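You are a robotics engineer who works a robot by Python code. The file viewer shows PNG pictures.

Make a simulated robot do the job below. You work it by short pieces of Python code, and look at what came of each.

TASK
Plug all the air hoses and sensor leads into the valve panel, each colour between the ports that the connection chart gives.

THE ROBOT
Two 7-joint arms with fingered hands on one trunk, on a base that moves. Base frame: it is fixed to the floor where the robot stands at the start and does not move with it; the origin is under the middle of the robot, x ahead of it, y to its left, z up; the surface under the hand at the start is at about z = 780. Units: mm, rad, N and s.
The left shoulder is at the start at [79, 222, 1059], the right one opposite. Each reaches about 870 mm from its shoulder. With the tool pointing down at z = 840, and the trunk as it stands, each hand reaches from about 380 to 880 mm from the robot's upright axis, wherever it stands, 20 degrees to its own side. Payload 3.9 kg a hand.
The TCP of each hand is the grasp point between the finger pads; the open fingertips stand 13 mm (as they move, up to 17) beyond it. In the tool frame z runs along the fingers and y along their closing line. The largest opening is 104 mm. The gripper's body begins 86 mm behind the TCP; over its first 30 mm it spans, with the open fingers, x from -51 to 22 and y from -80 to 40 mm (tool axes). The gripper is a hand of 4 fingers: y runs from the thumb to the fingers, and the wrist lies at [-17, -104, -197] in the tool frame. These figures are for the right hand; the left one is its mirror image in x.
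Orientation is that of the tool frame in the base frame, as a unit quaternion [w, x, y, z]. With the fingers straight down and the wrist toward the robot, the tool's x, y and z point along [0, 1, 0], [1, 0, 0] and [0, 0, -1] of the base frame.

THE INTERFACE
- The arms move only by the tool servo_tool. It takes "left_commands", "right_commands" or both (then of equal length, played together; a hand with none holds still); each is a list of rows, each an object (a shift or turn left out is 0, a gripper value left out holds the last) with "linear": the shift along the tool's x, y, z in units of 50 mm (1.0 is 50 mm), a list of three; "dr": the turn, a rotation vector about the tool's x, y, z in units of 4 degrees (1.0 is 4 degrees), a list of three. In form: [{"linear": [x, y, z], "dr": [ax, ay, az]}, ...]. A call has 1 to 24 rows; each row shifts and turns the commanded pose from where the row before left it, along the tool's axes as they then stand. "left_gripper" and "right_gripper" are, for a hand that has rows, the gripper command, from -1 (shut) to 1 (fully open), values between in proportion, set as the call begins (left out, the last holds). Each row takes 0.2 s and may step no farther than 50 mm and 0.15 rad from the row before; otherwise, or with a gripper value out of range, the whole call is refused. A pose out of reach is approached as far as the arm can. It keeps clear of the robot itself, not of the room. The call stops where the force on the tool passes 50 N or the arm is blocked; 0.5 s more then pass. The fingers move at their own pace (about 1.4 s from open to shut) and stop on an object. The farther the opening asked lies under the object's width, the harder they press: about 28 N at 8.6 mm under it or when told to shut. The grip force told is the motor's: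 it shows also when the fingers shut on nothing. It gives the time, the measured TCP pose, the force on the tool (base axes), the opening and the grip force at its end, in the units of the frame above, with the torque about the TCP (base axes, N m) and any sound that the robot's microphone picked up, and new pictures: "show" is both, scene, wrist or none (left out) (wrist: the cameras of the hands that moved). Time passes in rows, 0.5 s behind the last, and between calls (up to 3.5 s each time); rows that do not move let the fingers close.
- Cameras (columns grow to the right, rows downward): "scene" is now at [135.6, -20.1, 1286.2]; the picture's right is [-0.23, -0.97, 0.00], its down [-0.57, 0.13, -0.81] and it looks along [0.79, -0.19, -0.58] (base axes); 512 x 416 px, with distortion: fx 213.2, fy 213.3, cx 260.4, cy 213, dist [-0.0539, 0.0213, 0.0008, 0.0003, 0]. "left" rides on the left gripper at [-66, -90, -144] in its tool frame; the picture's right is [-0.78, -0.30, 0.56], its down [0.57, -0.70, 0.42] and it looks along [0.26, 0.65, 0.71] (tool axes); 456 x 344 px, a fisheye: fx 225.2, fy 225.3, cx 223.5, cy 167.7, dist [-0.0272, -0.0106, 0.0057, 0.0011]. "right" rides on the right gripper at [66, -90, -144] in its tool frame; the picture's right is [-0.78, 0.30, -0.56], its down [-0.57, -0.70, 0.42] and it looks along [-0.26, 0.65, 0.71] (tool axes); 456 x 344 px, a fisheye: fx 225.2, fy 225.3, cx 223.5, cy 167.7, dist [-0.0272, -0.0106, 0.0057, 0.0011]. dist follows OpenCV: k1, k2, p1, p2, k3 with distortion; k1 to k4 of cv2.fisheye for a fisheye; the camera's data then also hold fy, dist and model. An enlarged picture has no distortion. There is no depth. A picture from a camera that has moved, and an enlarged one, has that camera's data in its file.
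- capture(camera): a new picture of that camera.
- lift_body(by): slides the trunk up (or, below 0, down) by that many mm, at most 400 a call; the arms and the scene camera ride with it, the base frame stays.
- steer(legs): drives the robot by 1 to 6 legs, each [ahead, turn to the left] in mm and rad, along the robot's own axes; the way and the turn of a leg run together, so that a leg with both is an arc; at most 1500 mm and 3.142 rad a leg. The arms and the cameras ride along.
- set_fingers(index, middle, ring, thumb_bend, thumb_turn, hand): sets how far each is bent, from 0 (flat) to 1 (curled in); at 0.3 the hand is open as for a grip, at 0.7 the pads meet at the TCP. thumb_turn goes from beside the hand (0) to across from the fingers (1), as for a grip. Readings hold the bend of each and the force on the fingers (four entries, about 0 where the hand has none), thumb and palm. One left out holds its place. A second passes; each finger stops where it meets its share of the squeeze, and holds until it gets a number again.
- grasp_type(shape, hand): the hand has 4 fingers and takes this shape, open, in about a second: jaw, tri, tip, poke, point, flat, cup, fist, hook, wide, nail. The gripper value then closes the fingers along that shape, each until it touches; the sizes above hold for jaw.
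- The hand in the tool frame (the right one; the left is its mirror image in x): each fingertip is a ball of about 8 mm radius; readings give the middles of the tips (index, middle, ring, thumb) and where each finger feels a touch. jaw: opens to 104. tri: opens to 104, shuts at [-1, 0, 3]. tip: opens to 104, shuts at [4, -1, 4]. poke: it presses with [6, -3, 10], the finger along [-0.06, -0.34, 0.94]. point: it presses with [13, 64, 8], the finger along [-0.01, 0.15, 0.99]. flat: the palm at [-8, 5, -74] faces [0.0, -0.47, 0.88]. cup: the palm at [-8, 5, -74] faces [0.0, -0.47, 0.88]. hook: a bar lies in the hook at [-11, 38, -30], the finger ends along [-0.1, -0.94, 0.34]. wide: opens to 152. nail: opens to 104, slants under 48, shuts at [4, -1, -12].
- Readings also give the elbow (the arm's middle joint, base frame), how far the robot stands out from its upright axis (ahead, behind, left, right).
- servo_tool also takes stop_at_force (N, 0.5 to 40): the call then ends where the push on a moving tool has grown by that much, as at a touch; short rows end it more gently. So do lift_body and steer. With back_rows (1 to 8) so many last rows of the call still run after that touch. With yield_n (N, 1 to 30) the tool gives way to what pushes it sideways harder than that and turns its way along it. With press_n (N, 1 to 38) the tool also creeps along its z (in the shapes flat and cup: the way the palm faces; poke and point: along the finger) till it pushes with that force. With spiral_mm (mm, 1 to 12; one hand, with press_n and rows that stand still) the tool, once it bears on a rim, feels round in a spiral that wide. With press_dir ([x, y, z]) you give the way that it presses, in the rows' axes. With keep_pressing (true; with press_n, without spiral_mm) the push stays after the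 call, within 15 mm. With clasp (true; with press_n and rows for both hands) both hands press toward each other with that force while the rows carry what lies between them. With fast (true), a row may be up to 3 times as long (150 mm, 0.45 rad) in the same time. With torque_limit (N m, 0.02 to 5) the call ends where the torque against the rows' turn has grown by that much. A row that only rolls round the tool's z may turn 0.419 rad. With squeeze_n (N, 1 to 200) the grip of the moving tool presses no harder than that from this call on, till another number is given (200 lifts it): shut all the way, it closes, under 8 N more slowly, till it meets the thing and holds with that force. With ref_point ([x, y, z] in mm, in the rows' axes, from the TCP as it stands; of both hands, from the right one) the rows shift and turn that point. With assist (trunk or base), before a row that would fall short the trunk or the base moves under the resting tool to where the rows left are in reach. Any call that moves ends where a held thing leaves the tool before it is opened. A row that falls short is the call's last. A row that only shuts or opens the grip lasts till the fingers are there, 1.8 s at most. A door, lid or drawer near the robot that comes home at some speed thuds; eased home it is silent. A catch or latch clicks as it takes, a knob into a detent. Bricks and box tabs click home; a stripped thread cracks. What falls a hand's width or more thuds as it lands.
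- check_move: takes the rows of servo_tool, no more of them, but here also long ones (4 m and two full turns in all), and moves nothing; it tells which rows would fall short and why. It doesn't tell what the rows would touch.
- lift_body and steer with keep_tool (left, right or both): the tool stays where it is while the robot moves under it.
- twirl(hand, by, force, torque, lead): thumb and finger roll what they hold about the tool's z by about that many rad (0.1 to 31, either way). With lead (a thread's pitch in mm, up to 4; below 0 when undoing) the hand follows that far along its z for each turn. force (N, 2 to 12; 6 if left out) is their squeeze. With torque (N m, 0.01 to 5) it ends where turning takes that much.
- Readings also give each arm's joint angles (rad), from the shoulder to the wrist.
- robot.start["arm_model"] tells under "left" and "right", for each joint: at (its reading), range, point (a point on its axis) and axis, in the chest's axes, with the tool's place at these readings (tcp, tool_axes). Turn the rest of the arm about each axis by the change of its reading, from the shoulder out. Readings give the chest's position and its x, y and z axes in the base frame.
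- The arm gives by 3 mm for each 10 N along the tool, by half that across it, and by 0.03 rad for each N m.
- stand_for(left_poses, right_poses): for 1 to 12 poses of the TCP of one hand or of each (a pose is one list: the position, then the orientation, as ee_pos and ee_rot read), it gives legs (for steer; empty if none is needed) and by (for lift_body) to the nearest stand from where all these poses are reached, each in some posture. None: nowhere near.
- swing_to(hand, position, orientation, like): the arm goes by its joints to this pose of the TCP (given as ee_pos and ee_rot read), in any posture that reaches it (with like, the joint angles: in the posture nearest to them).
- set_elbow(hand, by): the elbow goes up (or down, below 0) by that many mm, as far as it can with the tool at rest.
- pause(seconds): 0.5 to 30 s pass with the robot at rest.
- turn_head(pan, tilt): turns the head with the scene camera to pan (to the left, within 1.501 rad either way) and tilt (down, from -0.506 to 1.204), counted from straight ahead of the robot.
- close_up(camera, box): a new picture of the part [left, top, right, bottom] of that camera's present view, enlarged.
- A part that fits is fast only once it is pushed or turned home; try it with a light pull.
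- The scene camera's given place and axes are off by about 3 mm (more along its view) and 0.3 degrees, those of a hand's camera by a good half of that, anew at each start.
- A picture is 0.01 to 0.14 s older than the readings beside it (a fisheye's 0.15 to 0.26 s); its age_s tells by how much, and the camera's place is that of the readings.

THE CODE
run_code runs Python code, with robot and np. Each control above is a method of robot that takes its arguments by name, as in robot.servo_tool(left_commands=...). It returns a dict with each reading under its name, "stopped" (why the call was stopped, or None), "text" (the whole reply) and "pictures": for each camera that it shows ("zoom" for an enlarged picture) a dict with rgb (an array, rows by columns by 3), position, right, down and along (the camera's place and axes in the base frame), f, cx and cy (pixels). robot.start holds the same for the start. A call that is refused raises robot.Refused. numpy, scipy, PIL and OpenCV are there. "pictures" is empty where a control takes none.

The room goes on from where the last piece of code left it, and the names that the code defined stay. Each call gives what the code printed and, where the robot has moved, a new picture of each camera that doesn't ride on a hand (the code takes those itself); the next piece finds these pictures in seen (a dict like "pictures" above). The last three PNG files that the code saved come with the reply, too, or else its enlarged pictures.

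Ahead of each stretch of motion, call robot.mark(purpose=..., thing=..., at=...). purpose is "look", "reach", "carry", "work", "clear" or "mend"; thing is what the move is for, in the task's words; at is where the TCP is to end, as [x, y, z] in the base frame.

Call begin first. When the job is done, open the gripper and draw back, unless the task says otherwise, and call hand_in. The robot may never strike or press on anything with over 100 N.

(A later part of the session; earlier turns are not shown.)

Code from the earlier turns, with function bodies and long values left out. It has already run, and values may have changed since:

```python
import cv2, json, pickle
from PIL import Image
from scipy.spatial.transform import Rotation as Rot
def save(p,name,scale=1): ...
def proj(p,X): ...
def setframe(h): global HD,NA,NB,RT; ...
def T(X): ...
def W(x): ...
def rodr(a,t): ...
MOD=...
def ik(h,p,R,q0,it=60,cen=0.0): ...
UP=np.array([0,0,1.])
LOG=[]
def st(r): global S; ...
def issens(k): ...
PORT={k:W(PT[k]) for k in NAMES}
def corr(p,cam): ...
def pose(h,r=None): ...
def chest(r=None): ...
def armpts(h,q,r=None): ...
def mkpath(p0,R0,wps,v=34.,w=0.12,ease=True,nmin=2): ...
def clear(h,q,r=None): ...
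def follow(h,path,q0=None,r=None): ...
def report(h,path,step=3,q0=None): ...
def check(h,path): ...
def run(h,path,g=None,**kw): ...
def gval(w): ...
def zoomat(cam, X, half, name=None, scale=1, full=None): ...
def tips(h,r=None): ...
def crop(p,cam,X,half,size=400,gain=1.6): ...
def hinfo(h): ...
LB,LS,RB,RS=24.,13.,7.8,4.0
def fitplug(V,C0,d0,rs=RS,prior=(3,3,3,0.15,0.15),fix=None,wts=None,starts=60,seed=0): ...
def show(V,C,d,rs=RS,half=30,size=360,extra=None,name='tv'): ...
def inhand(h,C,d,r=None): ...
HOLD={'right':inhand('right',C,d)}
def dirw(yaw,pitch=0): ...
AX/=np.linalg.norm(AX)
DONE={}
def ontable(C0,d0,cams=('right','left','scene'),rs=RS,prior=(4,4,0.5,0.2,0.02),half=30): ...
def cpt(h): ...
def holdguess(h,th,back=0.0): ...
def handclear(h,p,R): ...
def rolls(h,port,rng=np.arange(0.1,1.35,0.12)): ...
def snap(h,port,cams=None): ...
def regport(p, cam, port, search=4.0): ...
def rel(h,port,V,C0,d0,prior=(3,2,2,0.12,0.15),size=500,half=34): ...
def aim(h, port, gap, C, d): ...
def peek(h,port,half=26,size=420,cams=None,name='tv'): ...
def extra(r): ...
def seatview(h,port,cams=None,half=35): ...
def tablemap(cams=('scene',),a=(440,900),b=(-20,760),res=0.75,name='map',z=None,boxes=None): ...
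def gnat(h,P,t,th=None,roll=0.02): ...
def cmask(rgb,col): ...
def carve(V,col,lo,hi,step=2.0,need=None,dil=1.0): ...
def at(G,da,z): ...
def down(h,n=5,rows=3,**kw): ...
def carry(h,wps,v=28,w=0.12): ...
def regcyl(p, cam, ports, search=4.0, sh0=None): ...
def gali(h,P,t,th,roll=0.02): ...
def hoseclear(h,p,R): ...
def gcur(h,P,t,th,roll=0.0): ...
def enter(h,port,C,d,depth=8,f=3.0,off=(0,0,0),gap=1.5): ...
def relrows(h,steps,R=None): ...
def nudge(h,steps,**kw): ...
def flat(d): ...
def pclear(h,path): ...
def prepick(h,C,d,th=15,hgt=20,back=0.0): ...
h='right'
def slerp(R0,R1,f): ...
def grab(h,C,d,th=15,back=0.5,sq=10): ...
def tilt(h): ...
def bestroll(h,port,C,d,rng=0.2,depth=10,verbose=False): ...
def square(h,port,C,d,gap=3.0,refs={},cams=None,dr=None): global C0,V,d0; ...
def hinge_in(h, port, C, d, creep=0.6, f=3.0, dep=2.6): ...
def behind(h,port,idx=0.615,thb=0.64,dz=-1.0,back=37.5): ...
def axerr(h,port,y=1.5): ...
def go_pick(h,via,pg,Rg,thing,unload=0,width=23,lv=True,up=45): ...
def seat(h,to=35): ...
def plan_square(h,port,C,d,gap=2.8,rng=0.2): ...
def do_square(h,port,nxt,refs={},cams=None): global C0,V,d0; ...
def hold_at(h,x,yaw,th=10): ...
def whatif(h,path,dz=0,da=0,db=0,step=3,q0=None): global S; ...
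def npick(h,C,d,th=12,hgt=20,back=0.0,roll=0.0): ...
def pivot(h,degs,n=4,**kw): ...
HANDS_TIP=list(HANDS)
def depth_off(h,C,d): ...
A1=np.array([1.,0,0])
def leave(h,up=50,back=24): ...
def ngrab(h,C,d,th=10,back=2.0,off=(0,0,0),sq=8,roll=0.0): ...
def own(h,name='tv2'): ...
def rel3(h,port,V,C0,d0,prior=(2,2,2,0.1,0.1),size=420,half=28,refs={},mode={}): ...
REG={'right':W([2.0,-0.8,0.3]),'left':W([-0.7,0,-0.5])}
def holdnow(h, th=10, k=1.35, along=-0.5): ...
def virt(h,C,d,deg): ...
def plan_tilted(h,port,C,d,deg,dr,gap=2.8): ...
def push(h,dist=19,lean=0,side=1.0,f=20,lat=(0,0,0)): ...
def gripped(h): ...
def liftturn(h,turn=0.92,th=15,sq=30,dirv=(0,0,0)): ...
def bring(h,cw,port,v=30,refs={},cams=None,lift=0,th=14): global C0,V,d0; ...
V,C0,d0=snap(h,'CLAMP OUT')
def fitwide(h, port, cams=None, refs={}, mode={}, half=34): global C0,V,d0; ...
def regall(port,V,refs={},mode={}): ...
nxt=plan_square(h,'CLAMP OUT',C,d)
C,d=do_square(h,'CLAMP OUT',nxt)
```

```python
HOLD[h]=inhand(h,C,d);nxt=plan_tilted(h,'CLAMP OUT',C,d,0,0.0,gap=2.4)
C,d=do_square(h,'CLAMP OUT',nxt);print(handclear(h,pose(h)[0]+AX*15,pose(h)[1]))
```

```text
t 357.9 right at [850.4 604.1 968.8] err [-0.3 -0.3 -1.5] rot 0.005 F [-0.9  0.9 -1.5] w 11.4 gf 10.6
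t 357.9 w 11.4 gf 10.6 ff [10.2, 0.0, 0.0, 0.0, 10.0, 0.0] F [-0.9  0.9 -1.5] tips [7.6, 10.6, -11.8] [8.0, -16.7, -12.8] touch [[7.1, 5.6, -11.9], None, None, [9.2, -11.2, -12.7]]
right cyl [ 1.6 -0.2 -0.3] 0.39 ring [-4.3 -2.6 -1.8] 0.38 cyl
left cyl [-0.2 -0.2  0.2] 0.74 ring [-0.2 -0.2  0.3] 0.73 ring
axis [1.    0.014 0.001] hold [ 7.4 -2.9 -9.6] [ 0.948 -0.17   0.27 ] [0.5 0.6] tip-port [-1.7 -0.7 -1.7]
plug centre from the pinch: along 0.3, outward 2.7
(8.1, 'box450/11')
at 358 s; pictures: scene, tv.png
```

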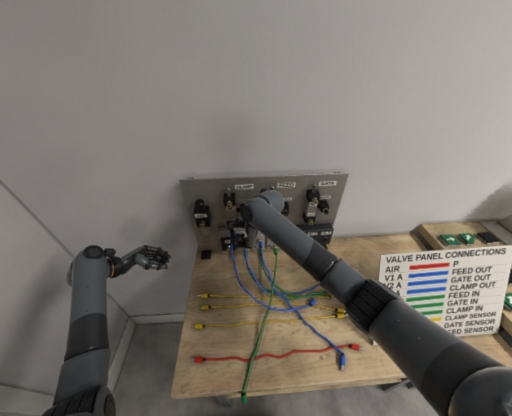

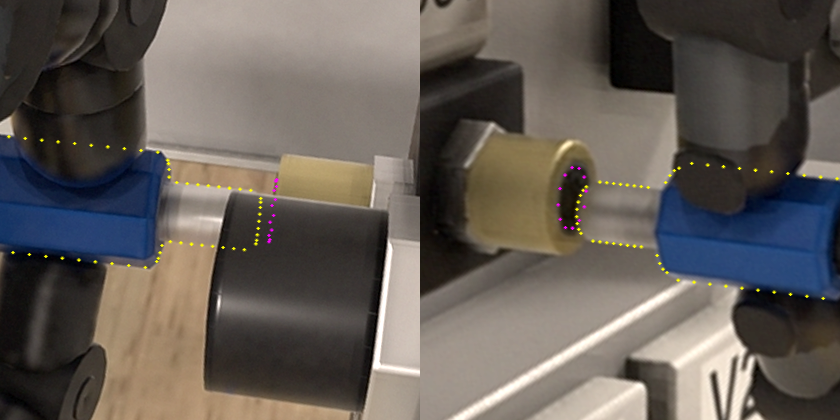

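```python
robot.mark(purpose='work',thing='plug the blue hose into CLAMP OUT',at=(pose(h)[0]+AX*14).tolist())
r,up=hinge_in(h,'CLAMP OUT',C,d,creep=0.0,f=4.5,dep=3.5)
if not r['stopped']:
    ty=T(-pose(h)[1][:,1]);ty[0]=0;ty/=np.linalg.norm(ty)
    r=nudge(h,[A1*2.5+ty*0.5,A1*2.5+ty*0.5,A1*1.5],stop_at_force=6)
seatview(h,'CLAMP OUT')
```

```text
moved [5.2 1.8 3.6] cpt [852.5 608.4 980.3] []
t 358.8 w 11.3 gf 9.1 ff [10.0, 0.0, 0.0, 0.0, 9.3, 0.1] F [-2.  -0.6 -0.6] tips [7.6, 10.6, -11.8] [8.0, -16.7, -12.8] touch [[7.2, 5.5, -11.9], None, None, [8.7, -10.6, -12.7]]
depth 3.462125089531519
moved [ 5.  -0.9 -0.7] cpt [861.1 592.2 975.2] []
t 359.9 w 10.6 gf 8.8 ff [9.8, 0.0, 0.0, 0.0, 8.9, 0.0] F [-5.1 -0.4 -0.7] tips [7.6, 10.6, -11.8] [6.8, -16.0, -13.2] touch [[6.6, 5.1, -12.1], None, None, [7.6, -10.1, -12.7]]
at 360 s; pictures: scene, tv.png
```

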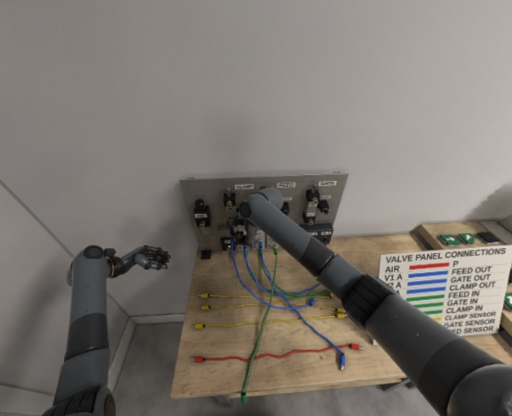

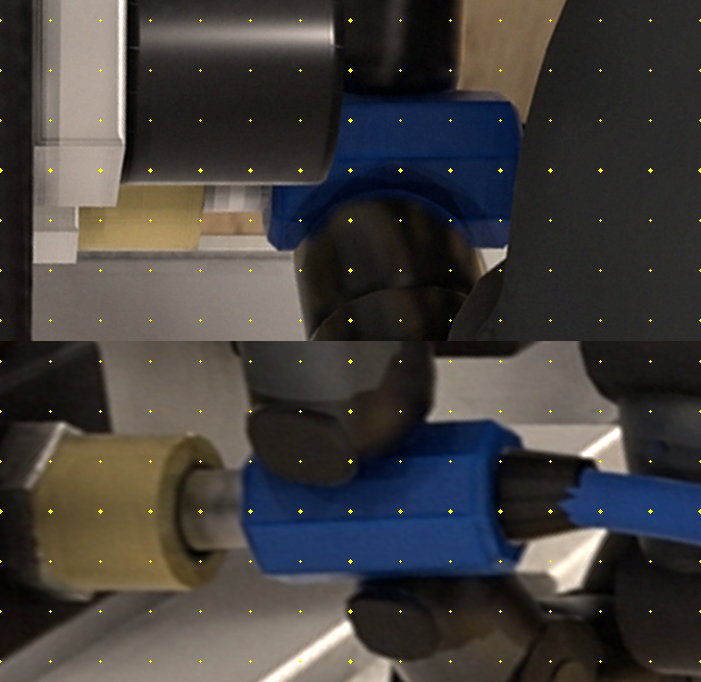

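```python
r=nudge(h,[A1*2.0,A1*1.5,A1*0,A1*0,A1*0,A1*0],right_gripper=-1,squeeze_n=30)
seatview(h,'CLAMP OUT')
```

```text
moved [ 5.5  1.  -0.3] cpt [881.8 590.8 965. ] ['left_mean force: [-0.15, 0.06, 0.52]', 'right_mean force: [-2.31, 1.29, -3.38]']
t 361.4 w 6.5 gf 28.4 ff [25.5, 0.1, 0.0, 0.0, 22.8, 0.0] F [-2.  -0.3 -4.2] tips [8.0, 8.8, -11.7] [0.7, -12.0, -13.7] touch [[8.8, 4.6, -10.5], None, None, [3.0, -8.2, -13.5]]
at 361 s; pictures: scene, tv.png
```

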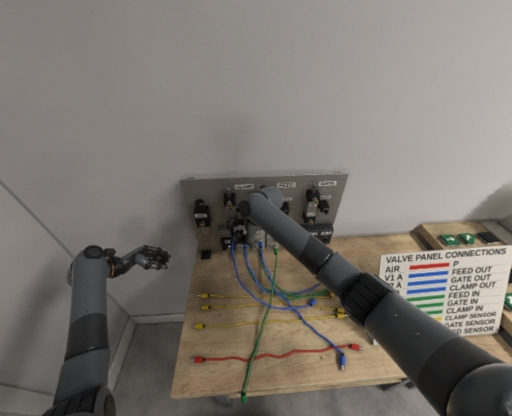

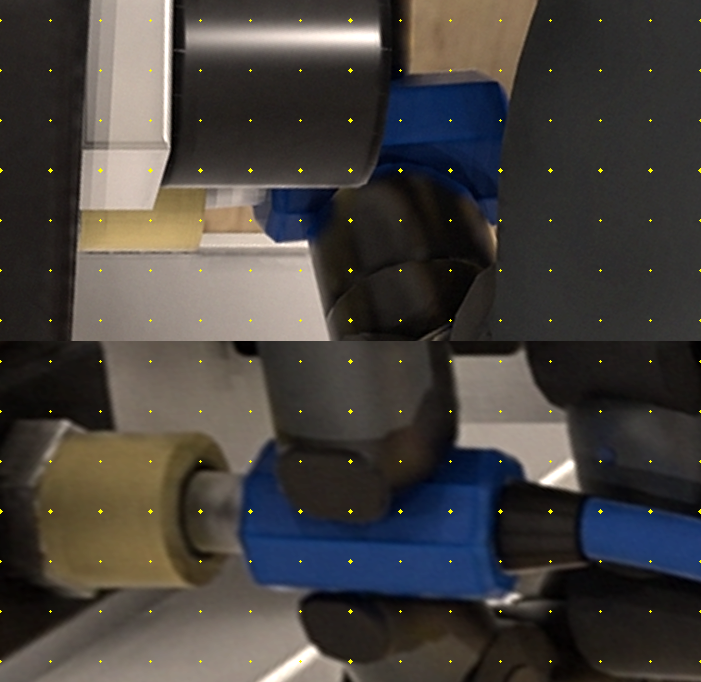

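```python
ok=push(h,14,lean=0,side=2.0,f=22)
seatview(h,'CLAMP OUT')
```

```text
t 362.9 right at [874.2 606.8 971.4] err [-5.9  0.2 -1.9] rot 0.006 F [-13.9  -0.8  -4.2] w 6.3 gf 27.8
['heard: snap'] moved [8.1 0.9 0. ]
t 362.9 w 6.3 gf 27.8 ff [27.2, 0.0, 0.0, 0.0, 23.8, 0.0] F [-13.9  -0.8  -4.2] tips [8.0, 8.8, -11.7] [-0.9, -11.0, -15.2] touch [[7.6, 5.5, -11.5], None, None, [-0.5, -6.3, -14.3]]
at 363 s; pictures: scene, tv.png
```

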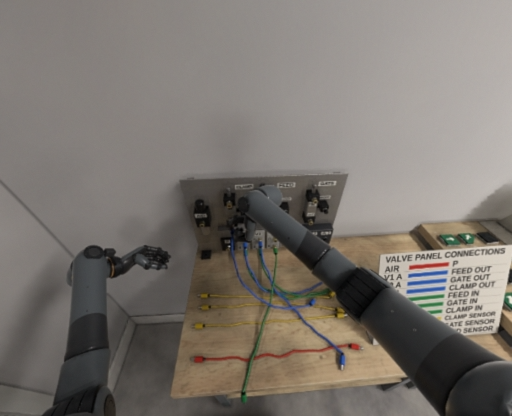

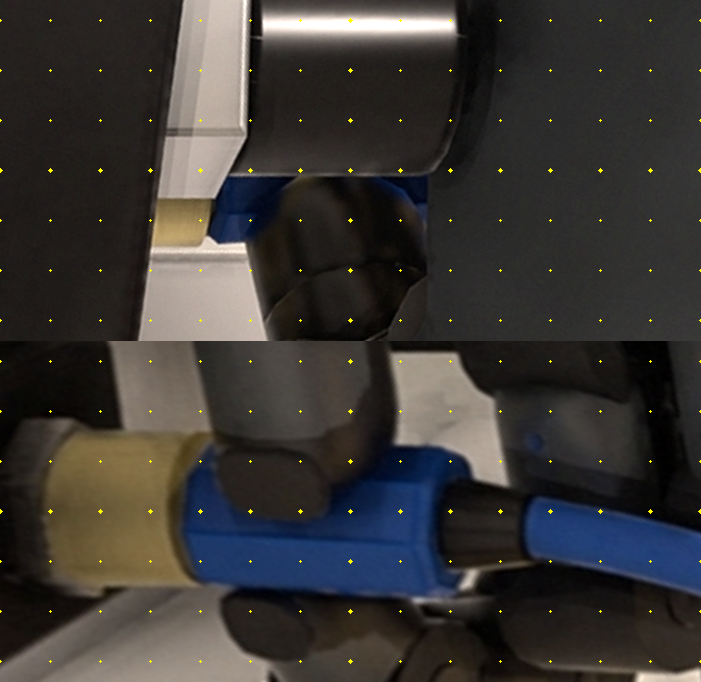

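```python
DONE['CLAMP OUT']='b1'
tablemap(['scene'],(560,900),(120,700),0.55)
z=zoomat('left',W([740,300,790]),130);save(z,'tv',2)
```

```text
at 363 s; pictures: map.png, tv.png
```

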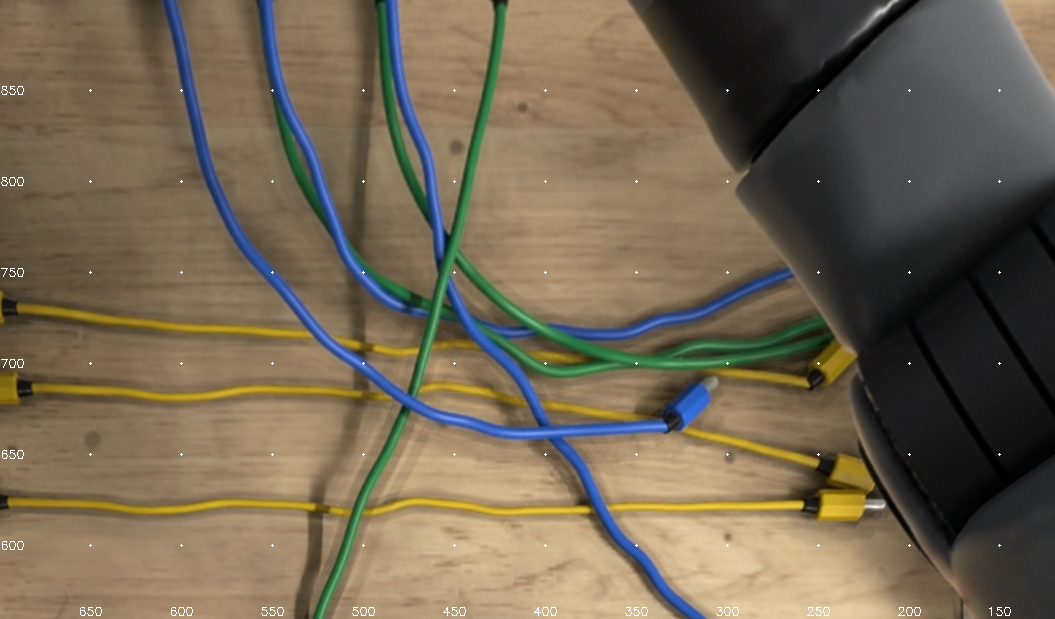

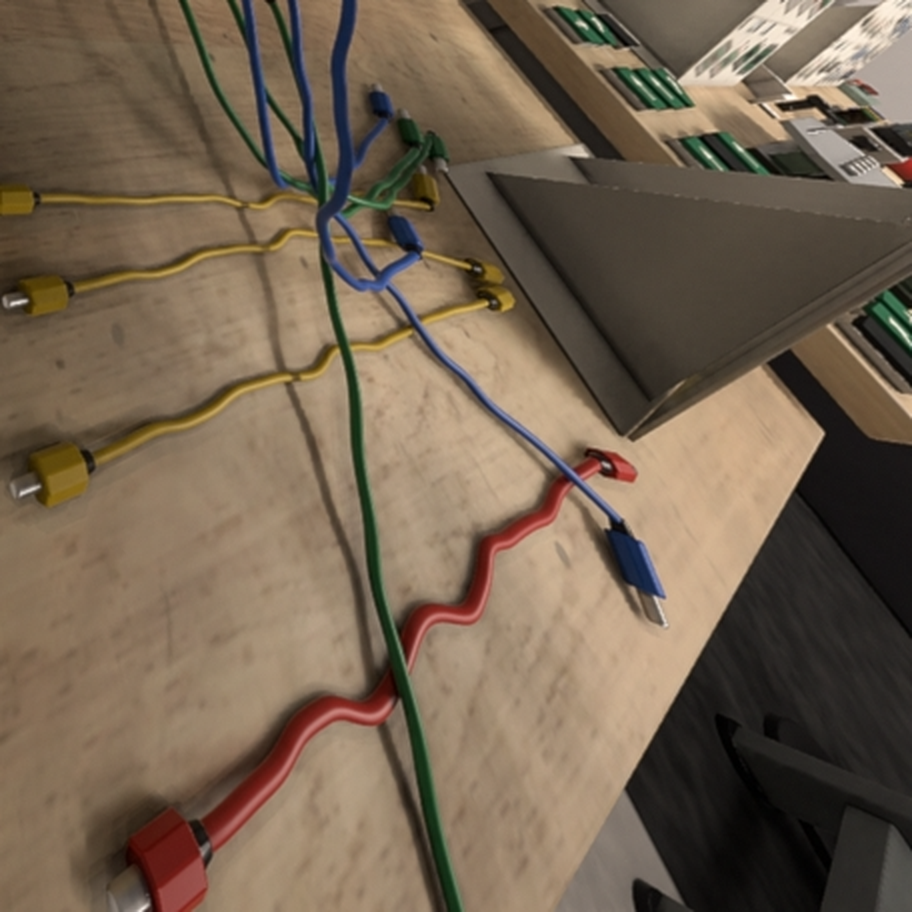

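```python
zl=zoomat('left',W([670,420,800]),100);zs=zoomat('scene',W([670,420,800]),120)
pts=carve({'scene':zs,'left':zl},'blue',(630,335,784),(690,500,850),step=1.0,dil=0.4)
for b_ in range(345,500,15):
    m=pts[np.abs(pts[:,1]-b_)<1.1]
    if len(m): print(b_,m.mean(0),m.std(0),len(m))
print(MOD['right']['rng']); print({k:S[k] for k in S if 'stand' in k or 'out' in k})
pl,Rl=pose('left');print(T(pl),np.round(RT.T@Rl,2),S['left_joint angles'],T(S['left_elbow']))
```

```text
345 [660.5 345.  796.5] [1.3 0.8 2.2] 90
360 [658.9 360.  797.7] [1.1 0.8 2.4] 89
375 [648.8 375.  793.8] [11.9  0.8  6. ] 164
390 [655.3 390.  791.4] [5.1 0.8 5.4] 305
405 [661.2 405.  799.6] [6.  0.8 5.8] 332
420 [667.2 420.  815. ] [14.4  0.8 15.1] 378
435 [667.5 435.  819.8] [12.9  0.8 21.6] 570
450 [664.2 450.  817. ] [12.4  0.8 17.8] 433
465 [658.4 465.  816.4] [4.8 0.8 8.8] 286
480 [661.5 480.  825.1] [4.8 0.8 8.7] 342
495 [666.3 494.9 835.7] [5.4 0.8 9.8] 250
[[-1.2  3. ]
 [-0.4  2.6]
 [-2.6  2.6]
 [ 0.   2.5]
 [-2.9  2.9]
 [-2.   2. ]
 [-3.   3. ]]
{"right joints allow a turn about the tool's z of": [0.524, -2.793], 'stands out': [738.0, 235.0, 525.0, 293.0]}
[795.3 829.4 915.9] [[-0.2  1.  -0. ]
 [ 0.5  0.1 -0.8]
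 [-0.8 -0.2 -0.5]] [0.253, 0.236, 0.433, 1.45, 1.025, -1.351, 0.208] [ 378.7  831.3 1034.1]
at 363 s; pictures: 1043_zoom.png, 1045_zoom.png
```

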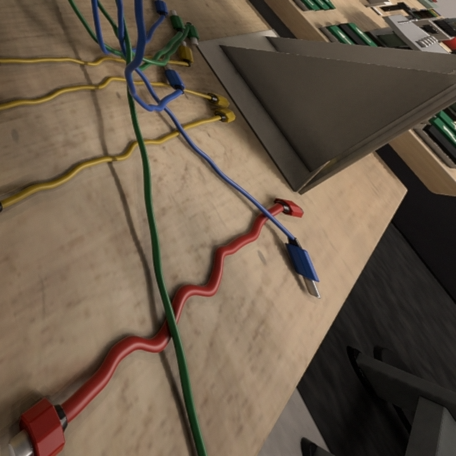

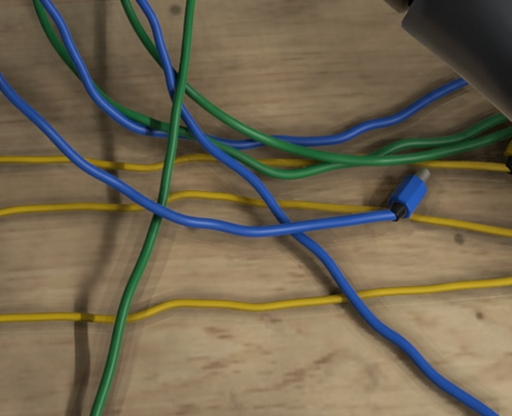

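```python
def campose(h,p,R):
    sg=1 if h=='right' else -1
    return p+R@[66*sg,-90,-144],R@np.array([[-0.78,0.30*sg,-0.56*sg],[-0.57*sg,-0.70,0.42],[-0.26*sg,0.65,0.71]]).T
def sees(h,p,R,X):
    sg=1 if h=='right' else -1;o,Rc=campose(h,p,R);c=Rc.T@(X-o);ang=np.arctan2(np.hypot(c[0],c[1]),c[2]);uv=225*ang*c[:2]/np.hypot(c[0],c[1])
    m=min(185-abs(uv[0]),135-abs(uv[1]),190-np.hypot(*uv));v=(X-o)/np.linalg.norm(X-o);oc=99
    for i,(cc,rad) in enumerate(HANDS_TIP+[((8,10,4),9),((0,-12,3),9)]):
        if i==11: continue
        x=p+R@(np.array(cc)*[sg,1,1])-o
        if x@v>0: oc=min(oc,np.linalg.norm(x-v*(x@v))-rad)
    return m,oc
def findpost(h,cam,targets,keep,q0=None,n=500,seed=0,Rref=None):
    rng=np.random.default_rng(seed);out=[];c,Rc=chest();q0=np.array(S[h+'_joint angles']) if q0 is None else q0;sg=1 if h=='right' else -1
    Rref=pose(h)[1] if Rref is None else Rref
    for i in range(n*8):
        R=Rot.from_rotvec(rng.normal(size=3)*0.55).as_matrix()@Rref;p=W(cam)-R@[66*sg,-90,-144]
        v=[sees(h,p,R,PORT[k]-AX*10) for k in targets];m=min(x[0] for x in v);oc=min(x[1] for x in v)
        if m<0 or oc<14 or not keep(T(p)): continue
        q,e,_=ik(h,Rc.T@(p-c),Rc.T@R,q0,it=40)
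        if e>1: continue
        cl=clear(h,q);lim=np.minimum(q-MOD[h]['rng'][:,0],MOD[h]['rng'][:,1]-q).min()
        if cl['chart'][0]<40 or cl['panel']<25 or cl['table']<70 or lim<0.2: continue
        out.append((Rot.from_matrix(R@Rref.T).magnitude()-min(m,25)/200-min(oc,30)/150,p,R,q,cl,round(m),round(oc)))
        if len(out)>=40: break
    out.sort(key=lambda x:x[0])
    for o in out[:3]: print(round(o[0],2),T(o[1]).round(),'z',T(o[2][:,2]).round(2),np.round(o[3],2).tolist(),o[4],o[5],o[6])
    return out
Rp=hold_at(h,(574,455,800),90)[1];qd=follow(h,mkpath(*pose(h),[hold_at(h,(660,362,850),90),hold_at(h,(574,455,800),90)]))[-1][0]
for cam in [(640,200,1110),(700,140,1130),(620,260,1040),(740,120,1130)]:
    print(cam);o=findpost(h,cam,['V3 A','FEED OUT','FEED IN','CLAMP IN'],lambda x:x[1]<300,q0=qd,Rref=Rp)
```

```text
(640, 200, 1110)
1.75 [ 804.  270. 1146.] z [ 0.9 -0.  -0.3] [0.84, 1.69, -1.1, 1.91, -2.28, -0.3, 2.69] {'chart': (58, 'hand'), 'table': 312, 'panel': 80, 'elb': array([ 335.,   33., 1349.])} 15 44
(700, 140, 1130)
1.22 [ 796.  241. 1012.] z [-0.   0.3 -0.9] [1.35, 1.23, -2.05, 1.18, 0.15, 1.01, 1.24] {'chart': (60, 'wrist'), 'table': 231, 'panel': 28, 'elb': array([ 462.,   90., 1325.])} 24 17
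(620, 260, 1040)
(740, 120, 1130)
0.74 [753. 208. 971.] z [-0.4  0.7 -0.6] [0.81, 1.17, -0.99, 1.12, 2.41, -1.18, -0.14] {'chart': (45, 'wrist'), 'table': 162, 'panel': 54, 'elb': array([ 429.,   76., 1241.])} 1 44
at 363 s; pictures: none, as the robot has not moved
```

```python
Rm=hold_at(h,(700,300,900),90,55)[1]
for cam in [(640,200,1110),(700,140,1130),(640,240,1040),(720,200,1110),(740,100,1150)]:
    print(cam);o=findpost(h,cam,['V3 A','FEED OUT','FEED IN'],lambda x:x[1]<330,q0=qd,Rref=Rm)
```

```text
(640, 200, 1110)
1.53 [ 812.  238. 1064.] z [ 0.6  0.  -0.8] [0.34, 1.4, -0.69, 1.72, -0.54, 0.24, 1.26] {'chart': (49, 'wrist'), 'table': 271, 'panel': 42, 'elb': array([ 331.,   34., 1248.])} 41 43
(700, 140, 1130)
(640, 240, 1040)
(720, 200, 1110)
(740, 100, 1150)
0.03 [786. 182. 994.] z [-0.2  0.8 -0.6] [0.78, 1.26, -0.97, 1.18, 2.47, -0.99, -0.1] {'chart': (46, 'wrist'), 'table': 188, 'panel': 38, 'elb': array([ 412.,   62., 1256.])} 20 45
0.04 [786. 182. 994.] z [-0.2  0.8 -0.6] [0.79, 1.25, -0.97, 1.17, 2.48, -1.0, -0.12] {'chart': (48, 'wrist'), 'table': 188, 'panel': 38, 'elb': array([ 414.,   63., 1256.])} 21 45
0.11 [755. 195. 995.] z [-0.4  0.8 -0.5] [0.75, 1.24, -0.92, 1.17, 2.44, -1.16, 0.01] {'chart': (40, 'hand'), 'table': 181, 'panel': 61, 'elb': array([ 412.,   64., 1248.])} 26 44
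at 363 s; pictures: none, as the robot has not moved
```

```python
def reach(h,p,R,dz=0,da=0,db=0,q0=None,cen=0.3):
    c,Rc=chest();c=c+W([da,db,dz]);q,e,_=ik(h,Rc.T@(p-c),Rc.T@R,np.array(S[h+'_joint angles']) if q0 is None else q0,it=80,cen=cen)
    lim=np.minimum(q-MOD[h]['rng'][:,0],MOD[h]['rng'][:,1]-q);return q,e,lim
for pos in [(580,420),(778,222),(640,300)]:
  for dz in (0,120):
    q=None
    for yaw in (0,-25,-45,-65,-90):
        p,R=npick(h,W([*pos,787]),dirw(yaw),th=20,hgt=0);q,e,lim=reach(h,p,R,dz=dz,q0=q)
        print(pos,dz,yaw,'e%.0f'%e,np.round(q,2).tolist(),'lim %.2f j%d'%(lim.min(),lim.argmin()+1),'cam',T(p+R@[66,-90,-144]).round(),'wrist',T(p+R@[-17,-104,-197]).round())
```

```text
(580, 420) 0 0 e0 [-0.23, -0.23, -0.61, 1.41, -0.91, -1.67, 2.59] lim 0.17 j2 cam [620. 493. 937.] wrist [533. 535. 960.]
(580, 420) 0 -25 e0 [-0.08, -0.39, -0.42, 1.24, -0.87, -1.83, 2.9] lim 0.01 j2 cam [647. 469. 937.] wrist [586. 544. 960.]
(580, 420) 0 -45 e86 [0.07, -0.4, -0.2, 1.13, -0.81, -1.92, 3.0] lim 0.00 j2 cam [660. 443. 937.] wrist [628. 534. 960.]
(580, 420) 0 -65 e187 [0.23, -0.4, 0.14, 1.07, -0.84, -1.96, 3.0] lim 0.00 j2 cam [663. 414. 937.] wrist [665. 511. 960.]
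(580, 420) 0 -90 e285 [0.47, -0.4, 0.67, 1.14, -0.98, -1.96, 3.0] lim 0.00 j2 cam [653. 380. 937.] wrist [695. 467. 960.]
(580, 420) 120 0 e0 [-0.03, -0.22, -0.57, 0.9, -0.8, -1.42, 2.88] lim 0.12 j7 cam [620. 493. 937.] wrist [533. 535. 960.]
(580, 420) 120 -25 e65 [0.18, -0.4, -0.09, 0.62, -0.94, -1.47, 3.0] lim 0.00 j2 cam [647. 469. 937.] wrist [586. 544. 960.]
(580, 420) 120 -45 e145 [0.43, -0.4, 0.28, 0.41, -0.93, -1.5, 3.0] lim 0.00 j2 cam [660. 443. 937.] wrist [628. 534. 960.]
(580, 420) 120 -65 e210 [0.62, -0.4, 0.46, 0.24, -0.77, -1.5, 3.0] lim 0.00 j2 cam [663. 414. 937.] wrist [665. 511. 960.]
(580, 420) 120 -90 e303 [0.71, -0.37, 0.76, 0.23, -0.73, -1.5, 3.0] lim 0.00 j7 cam [653. 380. 937.] wrist [695. 467. 960.]
(778, 222) 0 0 e0 [0.38, -0.03, -0.08, 0.94, -0.66, -1.39, 2.33] lim 0.37 j2 cam [818. 295. 937.] wrist [731. 337. 960.]
(778, 222) 0 -25 e0 [0.68, -0.1, 0.2, 0.52, -0.74, -1.5, 2.71] lim 0.29 j7 cam [845. 271. 937.] wrist [784. 346. 960.]
(778, 222) 0 -45 e60 [1.03, 0.08, -1.81, 0.16, 1.52, -1.48, 3.0] lim 0.00 j7 cam [858. 245. 937.] wrist [826. 336. 960.]
(778, 222) 0 -65 e156 [1.06, 0.12, -1.64, 0.16, 1.56, -1.6, 3.0] lim 0.01 j7 cam [861. 216. 937.] wrist [863. 313. 960.]
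(778, 222) 0 -90 e270 [1.07, 0.18, -1.41, 0.16, 1.57, -1.7, 2.99] lim 0.01 j7 cam [851. 182. 937.] wrist [893. 269. 960.]
(778, 222) 120 0 e16 [0.8, 0.04, -2.37, 0.17, 1.54, -0.93, 2.86] lim 0.13 j4 cam [818. 295. 937.] wrist [731. 337. 960.]
(778, 222) 120 -25 e98 [0.85, 0.04, -2.1, 0.17, 1.56, -1.18, 2.89] lim 0.11 j7 cam [845. 271. 937.] wrist [784. 346. 960.]
(778, 222) 120 -45 e176 [0.88, 0.06, -1.89, 0.17, 1.57, -1.33, 2.9] lim 0.10 j7 cam [858. 245. 937.] wrist [826. 336. 960.]
(778, 222) 120 -65 e257 [0.91, 0.09, -1.7, 0.17, 1.57, -1.44, 2.91] lim 0.09 j7 cam [861. 216. 937.] wrist [863. 313. 960.]
(778, 222) 120 -90 e356 [0.93, 0.14, -1.47, 0.17, 1.58, -1.53, 2.93] lim 0.08 j7 cam [851. 182. 937.] wrist [893. 269. 960.]
(640, 300) 0 0 e0 [-0.11, -0.12, -0.34, 1.45, -0.81, -1.55, 2.38] lim 0.28 j2 cam [680. 373. 937.] wrist [593. 415. 960.]
(640, 300) 0 -25 e0 [0.07, -0.28, -0.14, 1.25, -0.84, -1.72, 2.67] lim 0.12 j2 cam [707. 349. 937.] wrist [646. 424. 960.]
(640, 300) 0 -45 e0 [0.27, -0.39, 0.15, 1.08, -0.88, -1.8, 2.91] lim 0.02 j2 cam [720. 323. 937.] wrist [688. 414. 960.]
(640, 300) 0 -65 e66 [0.53, -0.4, 0.62, 0.92, -1.02, -1.8, 3.0] lim 0.00 j2 cam [723. 294. 937.] wrist [725. 391. 960.]
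(640, 300) 0 -90 e128 [1.02, -0.4, 1.62, 0.76, -1.46, -1.65, 3.0] lim 0.00 j2 cam [713. 260. 937.] wrist [755. 347. 960.]
(640, 300) 120 0 e0 [0.05, -0.1, -0.32, 0.92, -0.77, -1.28, 2.67] lim 0.30 j2 cam [680. 373. 937.] wrist [593. 415. 960.]
(640, 300) 120 -25 e0 [0.29, -0.21, -0.1, 0.65, -0.72, -1.42, 2.98] lim 0.02 j7 cam [707. 349. 937.] wrist [646. 424. 960.]
(640, 300) 120 -45 e87 [0.58, -0.23, 0.24, 0.28, -0.73, -1.42, 3.0] lim 0.00 j7 cam [720. 323. 937.] wrist [688. 414. 960.]
(640, 300) 120 -65 e216 [0.77, -0.0, -1.42, 0.26, 1.21, -1.45, 3.0] lim 0.00 j7 cam [723. 294. 937.] wrist [725. 391. 960.]
(640, 300) 120 -90 e304 [0.83, 0.08, -1.48, 0.29, 1.57, -1.45, 3.0] lim 0.00 j7 cam [713. 260. 937.] wrist [755. 347. 960.]
at 363 s; pictures: none, as the robot has not moved
```

```python
Cb,db=ontable(W([674,322,791]),dirw(-42,-10),cams=('scene','left'),prior=(4,4,3,0.2,0.2),half=36)
for yaw in (-42,-30):
  for th in (15,28):
    p,R=gnat(h,Cb,dirw(yaw),np.radians(th));q,e,lim=reach(h,p,R);print(yaw,th,'e%.0f'%e,np.round(q,2).tolist(),'lim %.2f j%d'%(lim.min(),lim.argmin()+1),'wrist',T(p+R@[-17,-104,-197]).round())
```

```text
plug [671.6 326.  790.7] yaw -39.5 pitch -23.7 [0.7 0.8] ['scene', 'left']
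-42 15 e0 [0.37, -0.39, 0.15, 1.02, -0.83, -1.84, 2.82] lim 0.01 j2 wrist [715. 434. 984.]
-42 28 e2 [0.25, -0.39, -0.01, 1.06, -0.92, -1.76, 3.0] lim 0.00 j7 wrist [684. 463. 970.]
-30 15 e0 [0.25, -0.33, -0.04, 1.13, -0.8, -1.81, 2.67] lim 0.07 j2 wrist [691. 441. 984.]
-30 28 e0 [0.12, -0.31, -0.18, 1.19, -0.88, -1.71, 2.86] lim 0.09 j2 wrist [655. 462. 970.]
at 363 s; pictures: tv.png
```

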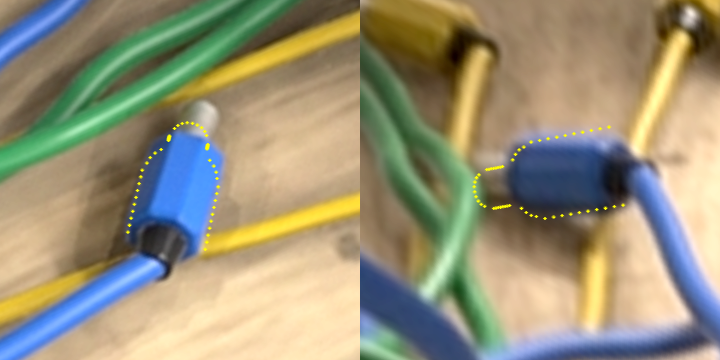

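```python
Cb=W([674,322,791]);db=dirw(-41,-12)
pg,Rg=gnat(h,Cb+UP*22,dirw(-34),np.radians(17));p0,R0=pose(h)
mid=(W([745,470,945]),slerp(R0,Rg,0.55))
pa=mkpath(p0,R0,leave(h,45)+[mid,(pg+UP*35,Rg),(pg,Rg),(pg-UP*22,Rg)]);print(pclear(h,pa));f=report(h,pa,3);ok=check(h,pa);print(ok)
```

```text
((8.8, 'CLAMP OUT/0'), 0)
0 [857. 604. 973.] [ 0.83  0.19 -0.63  1.23  0.95 -1.35  2.62] e0.0 {'chart': (164, 'fore'), 'table': 165, 'panel': -35, 'elb': array([ 502.,  303., 1124.])}
3 [805. 549. 983.] [ 0.64  0.34 -0.6   1.61  0.91 -1.5   2.75] e0.0 {'chart': (155, 'fore'), 'table': 177, 'panel': 18, 'elb': array([ 464.,  248., 1095.])}
6 [770. 505. 964.] [ 0.61  0.31 -0.65  1.69  0.7  -1.81  3.  ] e0.6 {'chart': (160, 'fore'), 'table': 168, 'panel': 52, 'elb': array([ 456.,  257., 1085.])}
9 [733. 450. 937.] [ 0.51  0.13 -0.59  1.63  0.31 -2.01  3.  ] e56.1 {'chart': (191, 'fore'), 'table': 150, 'panel': 73, 'elb': array([ 428.,  302., 1058.])}
12 [687. 360. 894.] [ 0.32 -0.08 -0.4   1.48 -0.3  -2.01  2.81] e100.3 {'chart': (172, 'hand'), 'table': 110, 'panel': 96, 'elb': array([ 377.,  350., 1034.])}
15 [670. 325. 827.] [ 0.25 -0.28 -0.13  1.23 -0.71 -1.94  2.72] e0.0 {'chart': (132, 'hand'), 'table': 52, 'panel': 113, 'elb': array([ 356.,  397., 1037.])}
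17 [670. 325. 793.] [ 0.27 -0.27 -0.12  1.12 -0.68 -1.86  2.79] e0.0 {'chart': (138, 'hand'), 'table': 18, 'panel': 113, 'elb': array([ 360.,  395., 1037.])}
min chart (128, 'hand') table 18 panel -35 maxerr 118.5
right hand would fall short: row 10, 11, 12, 13, 14, 15, 18 (row 10: joint 3, 7 at its end (1 is at the shoulder); short by 17.0 mm and 0.07 rad; another posture of the arm reaches the last pose; with assist the robot looks for a place from which the rows are in reach)
at 363 s; pictures: scene
```

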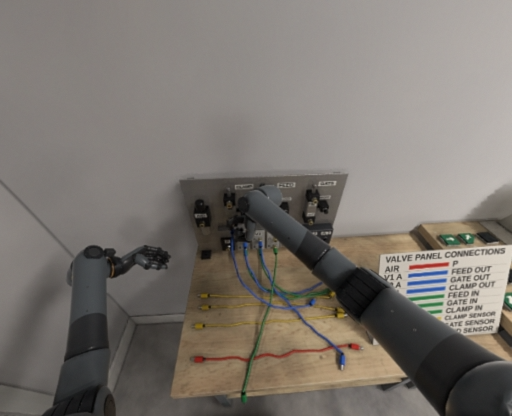

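```python
for yw,tl in ((-22,14),(-18,17),(-15,14)):
    pg,Rg=gnat(h,Cb+UP*22,dirw(yw),np.radians(tl))
    mid=(W([745,455,935]),rodr(AX,0.6)@gnat(h,Cb,dirw(8),np.radians(14))[1]);m2=gnat(h,Cb+W([4,10,60]),dirw(yw+10),np.radians(tl))
    pa=mkpath(p0,R0,leave(h,45)+[mid,m2,(pg,Rg),(pg-UP*22,Rg)]);print(yw,len(pa));f=report(h,pa,0);print(max(q[6] for q,e in f),min(q[5] for q,e in f));print(check(h,pa))
```

```text
-22 17
16 [670. 324. 793.] [ 0.34  0.25 -0.77  1.36  0.11 -2.    3.  ] e0.0 {'chart': (134, 'hand'), 'table': 20, 'panel': 115, 'elb': array([ 383.,  265., 1038.])}
min chart (134, 'hand') table 20 panel -35 maxerr 50.9
3.00197 -2.00713
right hand would fall short: row 12, 13, 14, 15 (row 12: joint 6, 7 at its end (1 is at the shoulder); short by 11.0 mm and 0.052 rad; another posture of the arm reaches the last pose; with assist the robot looks for a place from which the rows are in reach)
-18 17
16 [670. 324. 793.] [ 0.32  0.29 -0.82  1.42  0.08 -1.96  3.  ] e0.0 {'chart': (133, 'hand'), 'table': 18, 'panel': 127, 'elb': array([ 376.,  253., 1037.])}
min chart (130, 'hand') table 18 panel -35 maxerr 27.5
3.00197 -2.00713
right hand would fall short: row 13, 15 (row 13: joint 6, 7 at its end (1 is at the shoulder); short by 21.0 mm and 0.087 rad; another posture of the arm reaches the last pose; with assist the robot looks for a place from which the rows are in reach)
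-15 17
16 [670. 324. 793.] [ 0.38  0.37 -0.9   1.45  0.22 -1.96  3.  ] e0.0 {'chart': (132, 'hand'), 'table': 20, 'panel': 122, 'elb': array([ 390.,  236., 1048.])}
min chart (130, 'hand') table 20 panel -36 maxerr 18.3
3.00197 -2.00713
right hand would fall short: row 13, 15 (row 13: joint 6, 7 at its end (1 is at the shoulder); short by 8.0 mm and 0.035 rad; another posture of the arm reaches the last pose; with assist the robot looks for a place from which the rows are in reach)
at 363 s; pictures: scene
```

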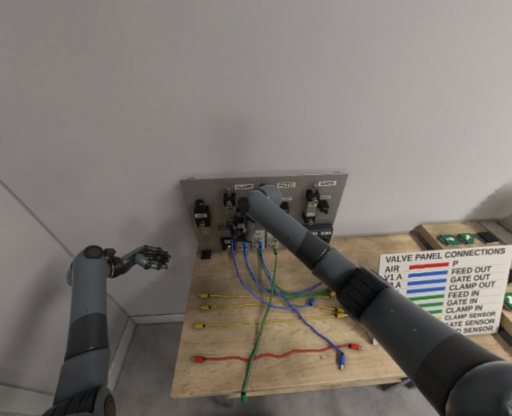

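```python
HANDS=HANDS_TIP
pg,Rg=gnat(h,Cb+UP*22,dirw(-26),np.radians(17));ph=pg+UP*40
qf,e,lim=reach(h,pg-UP*22,Rg,q0=np.array([0.25,-0.3,-0.1,1.13,-0.8,-1.81,2.67]));print(e,qf.round(2),lim.min())
qh,e,lim=reach(h,ph,Rg,q0=qf,cen=0.0);print(e,qh.round(2),lim.min())
lv=leave(h,45)+[(W([775,500,965]),slerp(R0,Rg,0.15))];pa=mkpath(p0,R0,lv);f=report(h,pa,0);qs=f[-1][0]
for u in np.linspace(0,1,7):
    q=qs+(qh-qs)*u;x,R_,_,_=armpts(h,q);print(round(u,2),T(x).round(),clear(h,q),handclear(h,x,R_))
```

```text
0.0005577768496113151 [ 0.2 -0.3 -0.1  1.2 -0.8 -1.8  2.6] 0.09855781683561365
0.0004141443625582983 [ 0.2 -0.3 -0.1  1.4 -0.8 -1.9  2.5] 0.07595850027618573
6 [775. 500. 965.] [ 0.54  0.44 -0.61  1.76  0.86 -1.58  2.81] e0.0 {'chart': (155, 'fore'), 'table': 159, 'panel': 48, 'elb': array([ 439.,  218., 1085.])}
min chart (154, 'fore') table 159 panel -37 maxerr 0.0
0.0 [775. 500. 965.] {'chart': (155, 'fore'), 'table': 159, 'panel': 48, 'elb': array([ 439.,  218., 1085.])} (69.9, 'FEED IN/11')
0.17 [798. 469. 950.] {'chart': (166, 'fore'), 'table': 147, 'panel': 45, 'elb': array([ 426.,  248., 1065.])} (70.4, 'FEED OUT/7')
0.33 [804. 432. 930.] {'chart': (181, 'fore'), 'table': 130, 'panel': 49, 'elb': array([ 410.,  280., 1049.])} (64.7, 'FEED OUT/7')
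0.5 [792. 394. 906.] {'chart': (180, 'hand'), 'table': 111, 'panel': 60, 'elb': array([ 393.,  312., 1038.])} (75.4, 'GATE IN/11')
0.67 [763. 361. 884.] {'chart': (160, 'hand'), 'table': 94, 'panel': 77, 'elb': array([ 374.,  345., 1032.])} (86.0, 'GATE IN/11')
0.83 [720. 337. 865.] {'chart': (140, 'hand'), 'table': 82, 'panel': 97, 'elb': array([ 356.,  378., 1031.])} (99.0, '')
1.0 [670. 324. 854.] {'chart': (124, 'hand'), 'table': 78, 'panel': 119, 'elb': array([ 338.,  410., 1036.])} (99.0, '')
at 363 s; pictures: none, as the robot has not moved
```

```python
robot.mark(purpose='clear',thing='blue hose at CLAMP OUT',at=lv[-1][0].tolist())
nudge(h,[(-6,0,-1.5)])
p0,R0=pose(h);run(h,[(p0,R0)]+mkpath(p0,R0,leave(h,45)+[lv[-1]]),g=gval(23),squeeze_n=10)
robot.mark(purpose='reach',thing='blue hose, second plug',at=pg.tolist())
st(robot.grasp_type(shape='tip',hand=h))
quat=lambda R:np.roll(Rot.from_matrix(R).as_quat(),1).tolist()
st(robot.swing_to(hand=h,position=ph.tolist(),orientation=quat(Rg),like=qh.tolist()));print(S['time'],S[h+'_joint angles'])
run(h,mkpath(*pose(h),[(pg,Rg)],v=8),g=gval(21));hinfo(h)
Cb,db=ontable(Cb,db,cams=('right','left'),prior=(3,3,2.5,0.15,0.15),half=36);print(tips(h)[[0,3]])
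```

```text
moved [ 0.7 -0.5  0.1] cpt [888.7 581.3 949.8] []
t 363.6 w 6.2 gf 28.3 ff [26.8, 0.1, 0.0, 0.0, 24.6, 0.0] F [-3.4 -0.5 -1.6] tips [8.0, 8.8, -11.7] [-1.0, -11.8, -15.4] touch [[7.0, 6.0, -11.9], None, None, [1.5, -7.1, -14.3]]
t 366.8 right at [773.1 500.8 967.6] err [-1.9  0.8  2.6] rot 0.009 F [-1.1 -0.6 -0.7] w 23.8 gf 0.1
STOPPED: stopped (right hand): the force on the tool passed its limit at 64 N (the readings are from after the stop); the commanded pose is now the measured one
370.0 [0.679, 0.637, -1.257, 1.459, 0.136, -0.585, 1.988]
t 377.6 right at [671.4 324.7 815. ] err [1.5 0.2 0.5] rot 0.022 F [-1.  -0.1 -0.1] w 20.7 gf 0.1
t 377.6 w 20.7 gf 0.1 ff [0.0, 0.0, 0.1, 0.0, 0.0, 0.0] F [-1.  -0.1 -0.1] tips [7.8, 18.3, 4.4] [-0.4, -19.0, 2.8] touch None
plug [673.9 324.6 788.2] yaw -33.1 pitch -21.2 [0.6 0.7] ['right', 'left']
[[666.1 305.2 812. ]
 [684.2 338.9 813.2]]
at 378 s; hardest force stop 64 N; pictures: scene, tv.png
```

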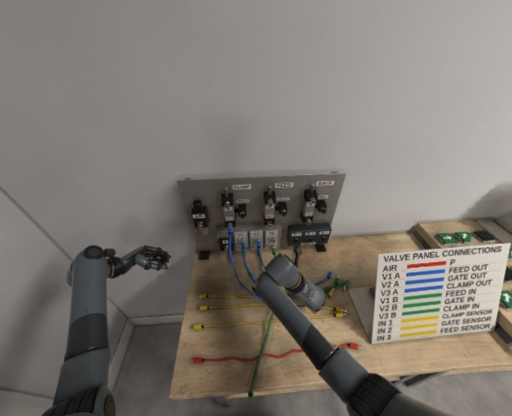

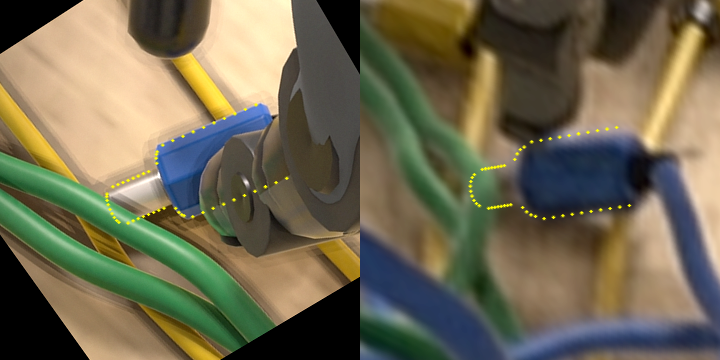

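```python
for L in LOG[-5:]:
    q=np.array(L['right_joint angles']);p,R=pose(h,L)
    print(L['time'],T(p),'z',T(R[:,2]).round(2),'x',T(R[:,0]).round(2),q.round(2).tolist(),'F',T(L['right_force']),'elb',T(L['right_elbow']),'chest',T(L['chest position']),np.round(L['chest axes'][0],4).tolist(),L.get('heard'),str(L.get('stopped'))[:40]);print('   ',clear(h,q,L),handclear(h,p,R),'cam',T(p+R@[66,-90,-144]),'left',T(L['left_ee_pos']))
print([k for k in LOG[-2].keys()]);print({k:v for k,v in LOG[-2].items() if 'left' not in k and 'right' not in k})
full=robot.capture(camera='scene')['pictures']['scene'];print(T(full['position']))
z=robot.close_up(camera='scene',box=[165,160,365,330])['pictures']['zoom'];q=corr(z,'scene');im=cv2.resize(z['rgb'],None,fx=2,fy=2,interpolation=cv2.INTER_CUBIC)
for k,X in PORT.items(): u,v=proj(q,X)[0]*2+0.5;cv2.circle(im,(int(u),int(v)),2,(255,0,255),-1)
Image.fromarray(im).save('tv.png')
```

```text
366.8 [773.1 500.8 967.6] z [ 0.3  0.8 -0.6] x [ 0.9 -0.4 -0. ] [0.54, 0.44, -0.6, 1.78, 0.85, -1.59, 2.82] F [-1.1 -0.6 -0.7] elb [ 436.2  218.1 1082.3] chest [ 197.9  537.1 1297. ] [0.7328, -0.6804, 0.0] None None
    {'chart': (154, 'fore'), 'table': 161, 'panel': 50, 'elb': array([ 439.,  217., 1082.])} (72.6, 'FEED IN/11') cam [ 812.4  408.5 1119.7] left [796.3 830.2 914.9]
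367.7 [773.3 500.8 967.2] z [ 0.3  0.8 -0.6] x [ 0.9 -0.4 -0. ] [0.54, 0.44, -0.6, 1.78, 0.85, -1.6, 2.81] F [-0.4 -0.4 -1. ] elb [ 438.5  217.4 1082.1] chest [ 198.1  537.1 1297. ] [0.7328, -0.6804, -0.0002] None None
    {'chart': (154, 'fore'), 'table': 160, 'panel': 49, 'elb': array([ 439.,  217., 1082.])} (72.3, 'FEED IN/11') cam [ 812.6  408.5 1119.3] left [796.3 830.3 914.8]
370.0 [820.2 504.3 858. ] z [ 0.1  0.6 -0.8] x [0.2 0.8 0.6] [0.68, 0.64, -1.26, 1.46, 0.14, -0.58, 1.99] F [ -0.3 -10.5   2.3] elb [ 452.2  176.9 1119.1] chest [ 196.6  538.3 1298.8] [0.7265, -0.6871, 0.0011] None stopped (right hand): the force on the t
    {'chart': (117, 'fore'), 'table': 70, 'panel': 19, 'elb': array([ 452.,  179., 1120.])} (-9.4, 'V2 A/0') cam [ 732.8  498.4 1017.8] left [797.4 827.3 915.2]
375.4 [706.3 368.  825.5] z [ 0.4  0.  -0.9] x [ 0.9 -0.3  0.3] [0.32, 0.29, -0.87, 1.52, -0.09, -1.85, 2.74] F [-1.   0.4  0.1] elb [ 375.8  255.6 1037.3] chest [ 197.9  537.6 1296.3] [0.7258, -0.6879, -0.0002] None None
    {'chart': (174, 'hand'), 'table': 45, 'panel': 127, 'elb': array([ 375.,  255., 1034.])} (99.0, '') cam [736.  435.  992.3] left [798.6 825.  914.9]
377.6 [671.4 324.7 815. ] z [ 0.2 -0.1 -1. ] x [ 0.7 -0.6  0.3] [0.24, 0.03, -0.53, 1.34, -0.29, -2.01, 2.83] F [-1.  -0.1 -0.1] elb [ 356.7  316.8 1018.9] chest [ 197.7  537.6 1296.7] [0.7258, -0.6879, -0.0001] None None
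    {'chart': (132, 'hand'), 'table': 38, 'panel': 119, 'elb': array([ 357.,  319., 1022.])} (99.0, '') cam [742.1 371.6 976.2] left [798.5 825.  915. ]
['stopped', 'time', 'left_ee_pos', 'left_ee_rot', 'left_force', 'left_ft_torque', 'left_grip_width', 'left_grip_force', 'left_shape', 'left_bend', 'left_finger forces', 'left_fingertips', 'left_joint angles', 'left_elbow', 'right_ee_pos', 'right_ee_rot', 'right_force', 'right_ft_torque', 'right_grip_width', 'right_grip_force', 'right_shape', 'right_bend', 'right_finger forces', 'right_fingertips', 'right_joint angles', 'right_elbow', "right joints allow a turn about the tool's z of", 'trunk travel left (down, up)', 'robot x, y, heading', 'stands out', 'chest position', 'chest axes', 'head pan, tilt', 'stops so far']
{'stopped': None, 'time': 375.4, 'robot x, y, heading': [503.9, 273.1, -0.758], 'stands out': [648.0, 235.0, 525.0, 353.0], 'chest position': [504.4, 271.5, 1296.3], 'chest axes': [[0.7258, -0.6879, -0.0002], [0.6879, 0.7258, 0.0], [0.0001, -0.0001, 1.0]], 'head pan, tilt': [-0.051, 0.721], 'stops so far': '1, the hardest at 64 N'}
[ 331.   528.8 1518.6]
at 378 s; pictures: tv.png
```

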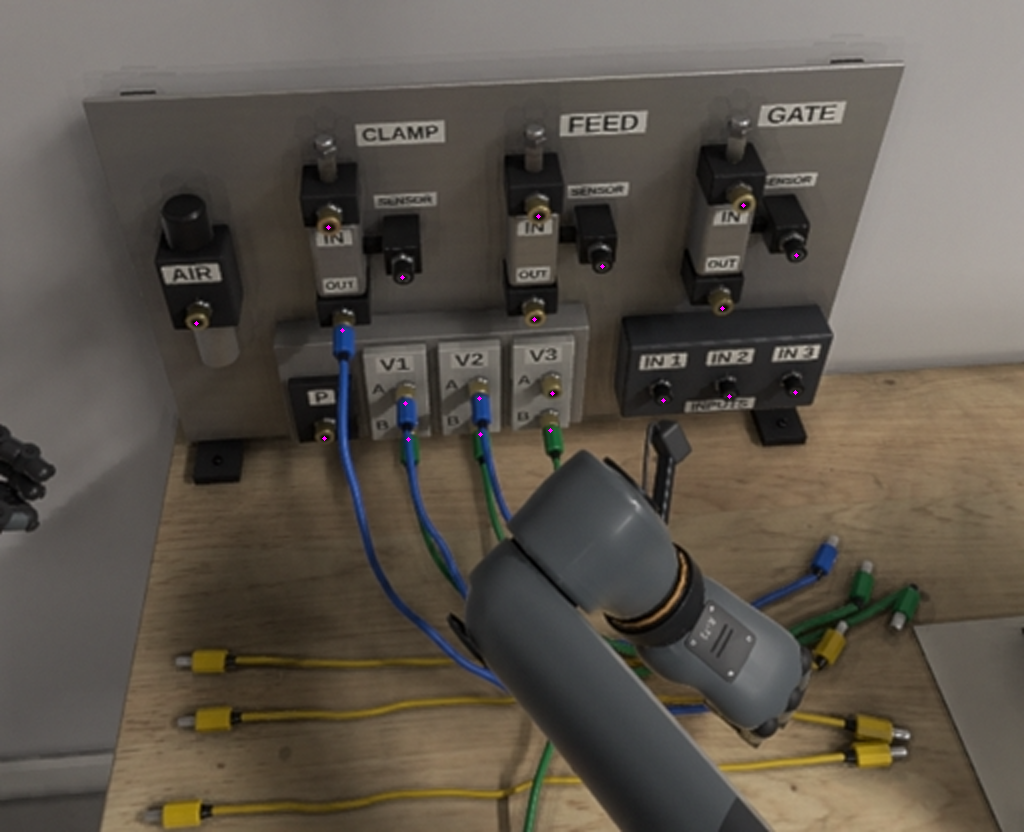

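```python
class Halt(Exception): pass
def st(r):
    global S
    S=r;LOG.append({k:v for k,v in r.items() if k not in('pictures','text')})
    if r.get('stopped'):
        print('STOPPED:',r['stopped'])
        if 'as much as was asked' not in r['stopped']: raise Halt(r['stopped'])
    return r
z=zoomat('left',W([862,500,868]),62);a_=cv2.resize(z['rgb'],None,fx=1.6,fy=1.6,interpolation=cv2.INTER_CUBIC);Image.fromarray(a_).save('tv2.png')
for cam in ('left',):
    for k in ('V3 A','P','FEED OUT'): print(k,T(regport(zoomat(cam,PORT[k],35),cam,k)[1]))
V={c:zoomat(c,Cb,36) for c in ('right','left')}
Image.fromarray(np.hstack([crop(V[c],c,Cb,30,500,1.5)[0] for c in V])).save('tv.png')
```

```text
V3 A [-0.9 -0.2 -0.1]
P [-0.7 -0.2 -0.2]
FEED OUT [-0.9 -0.3  0.1]
at 378 s; pictures: tv2.png, tv.png
```

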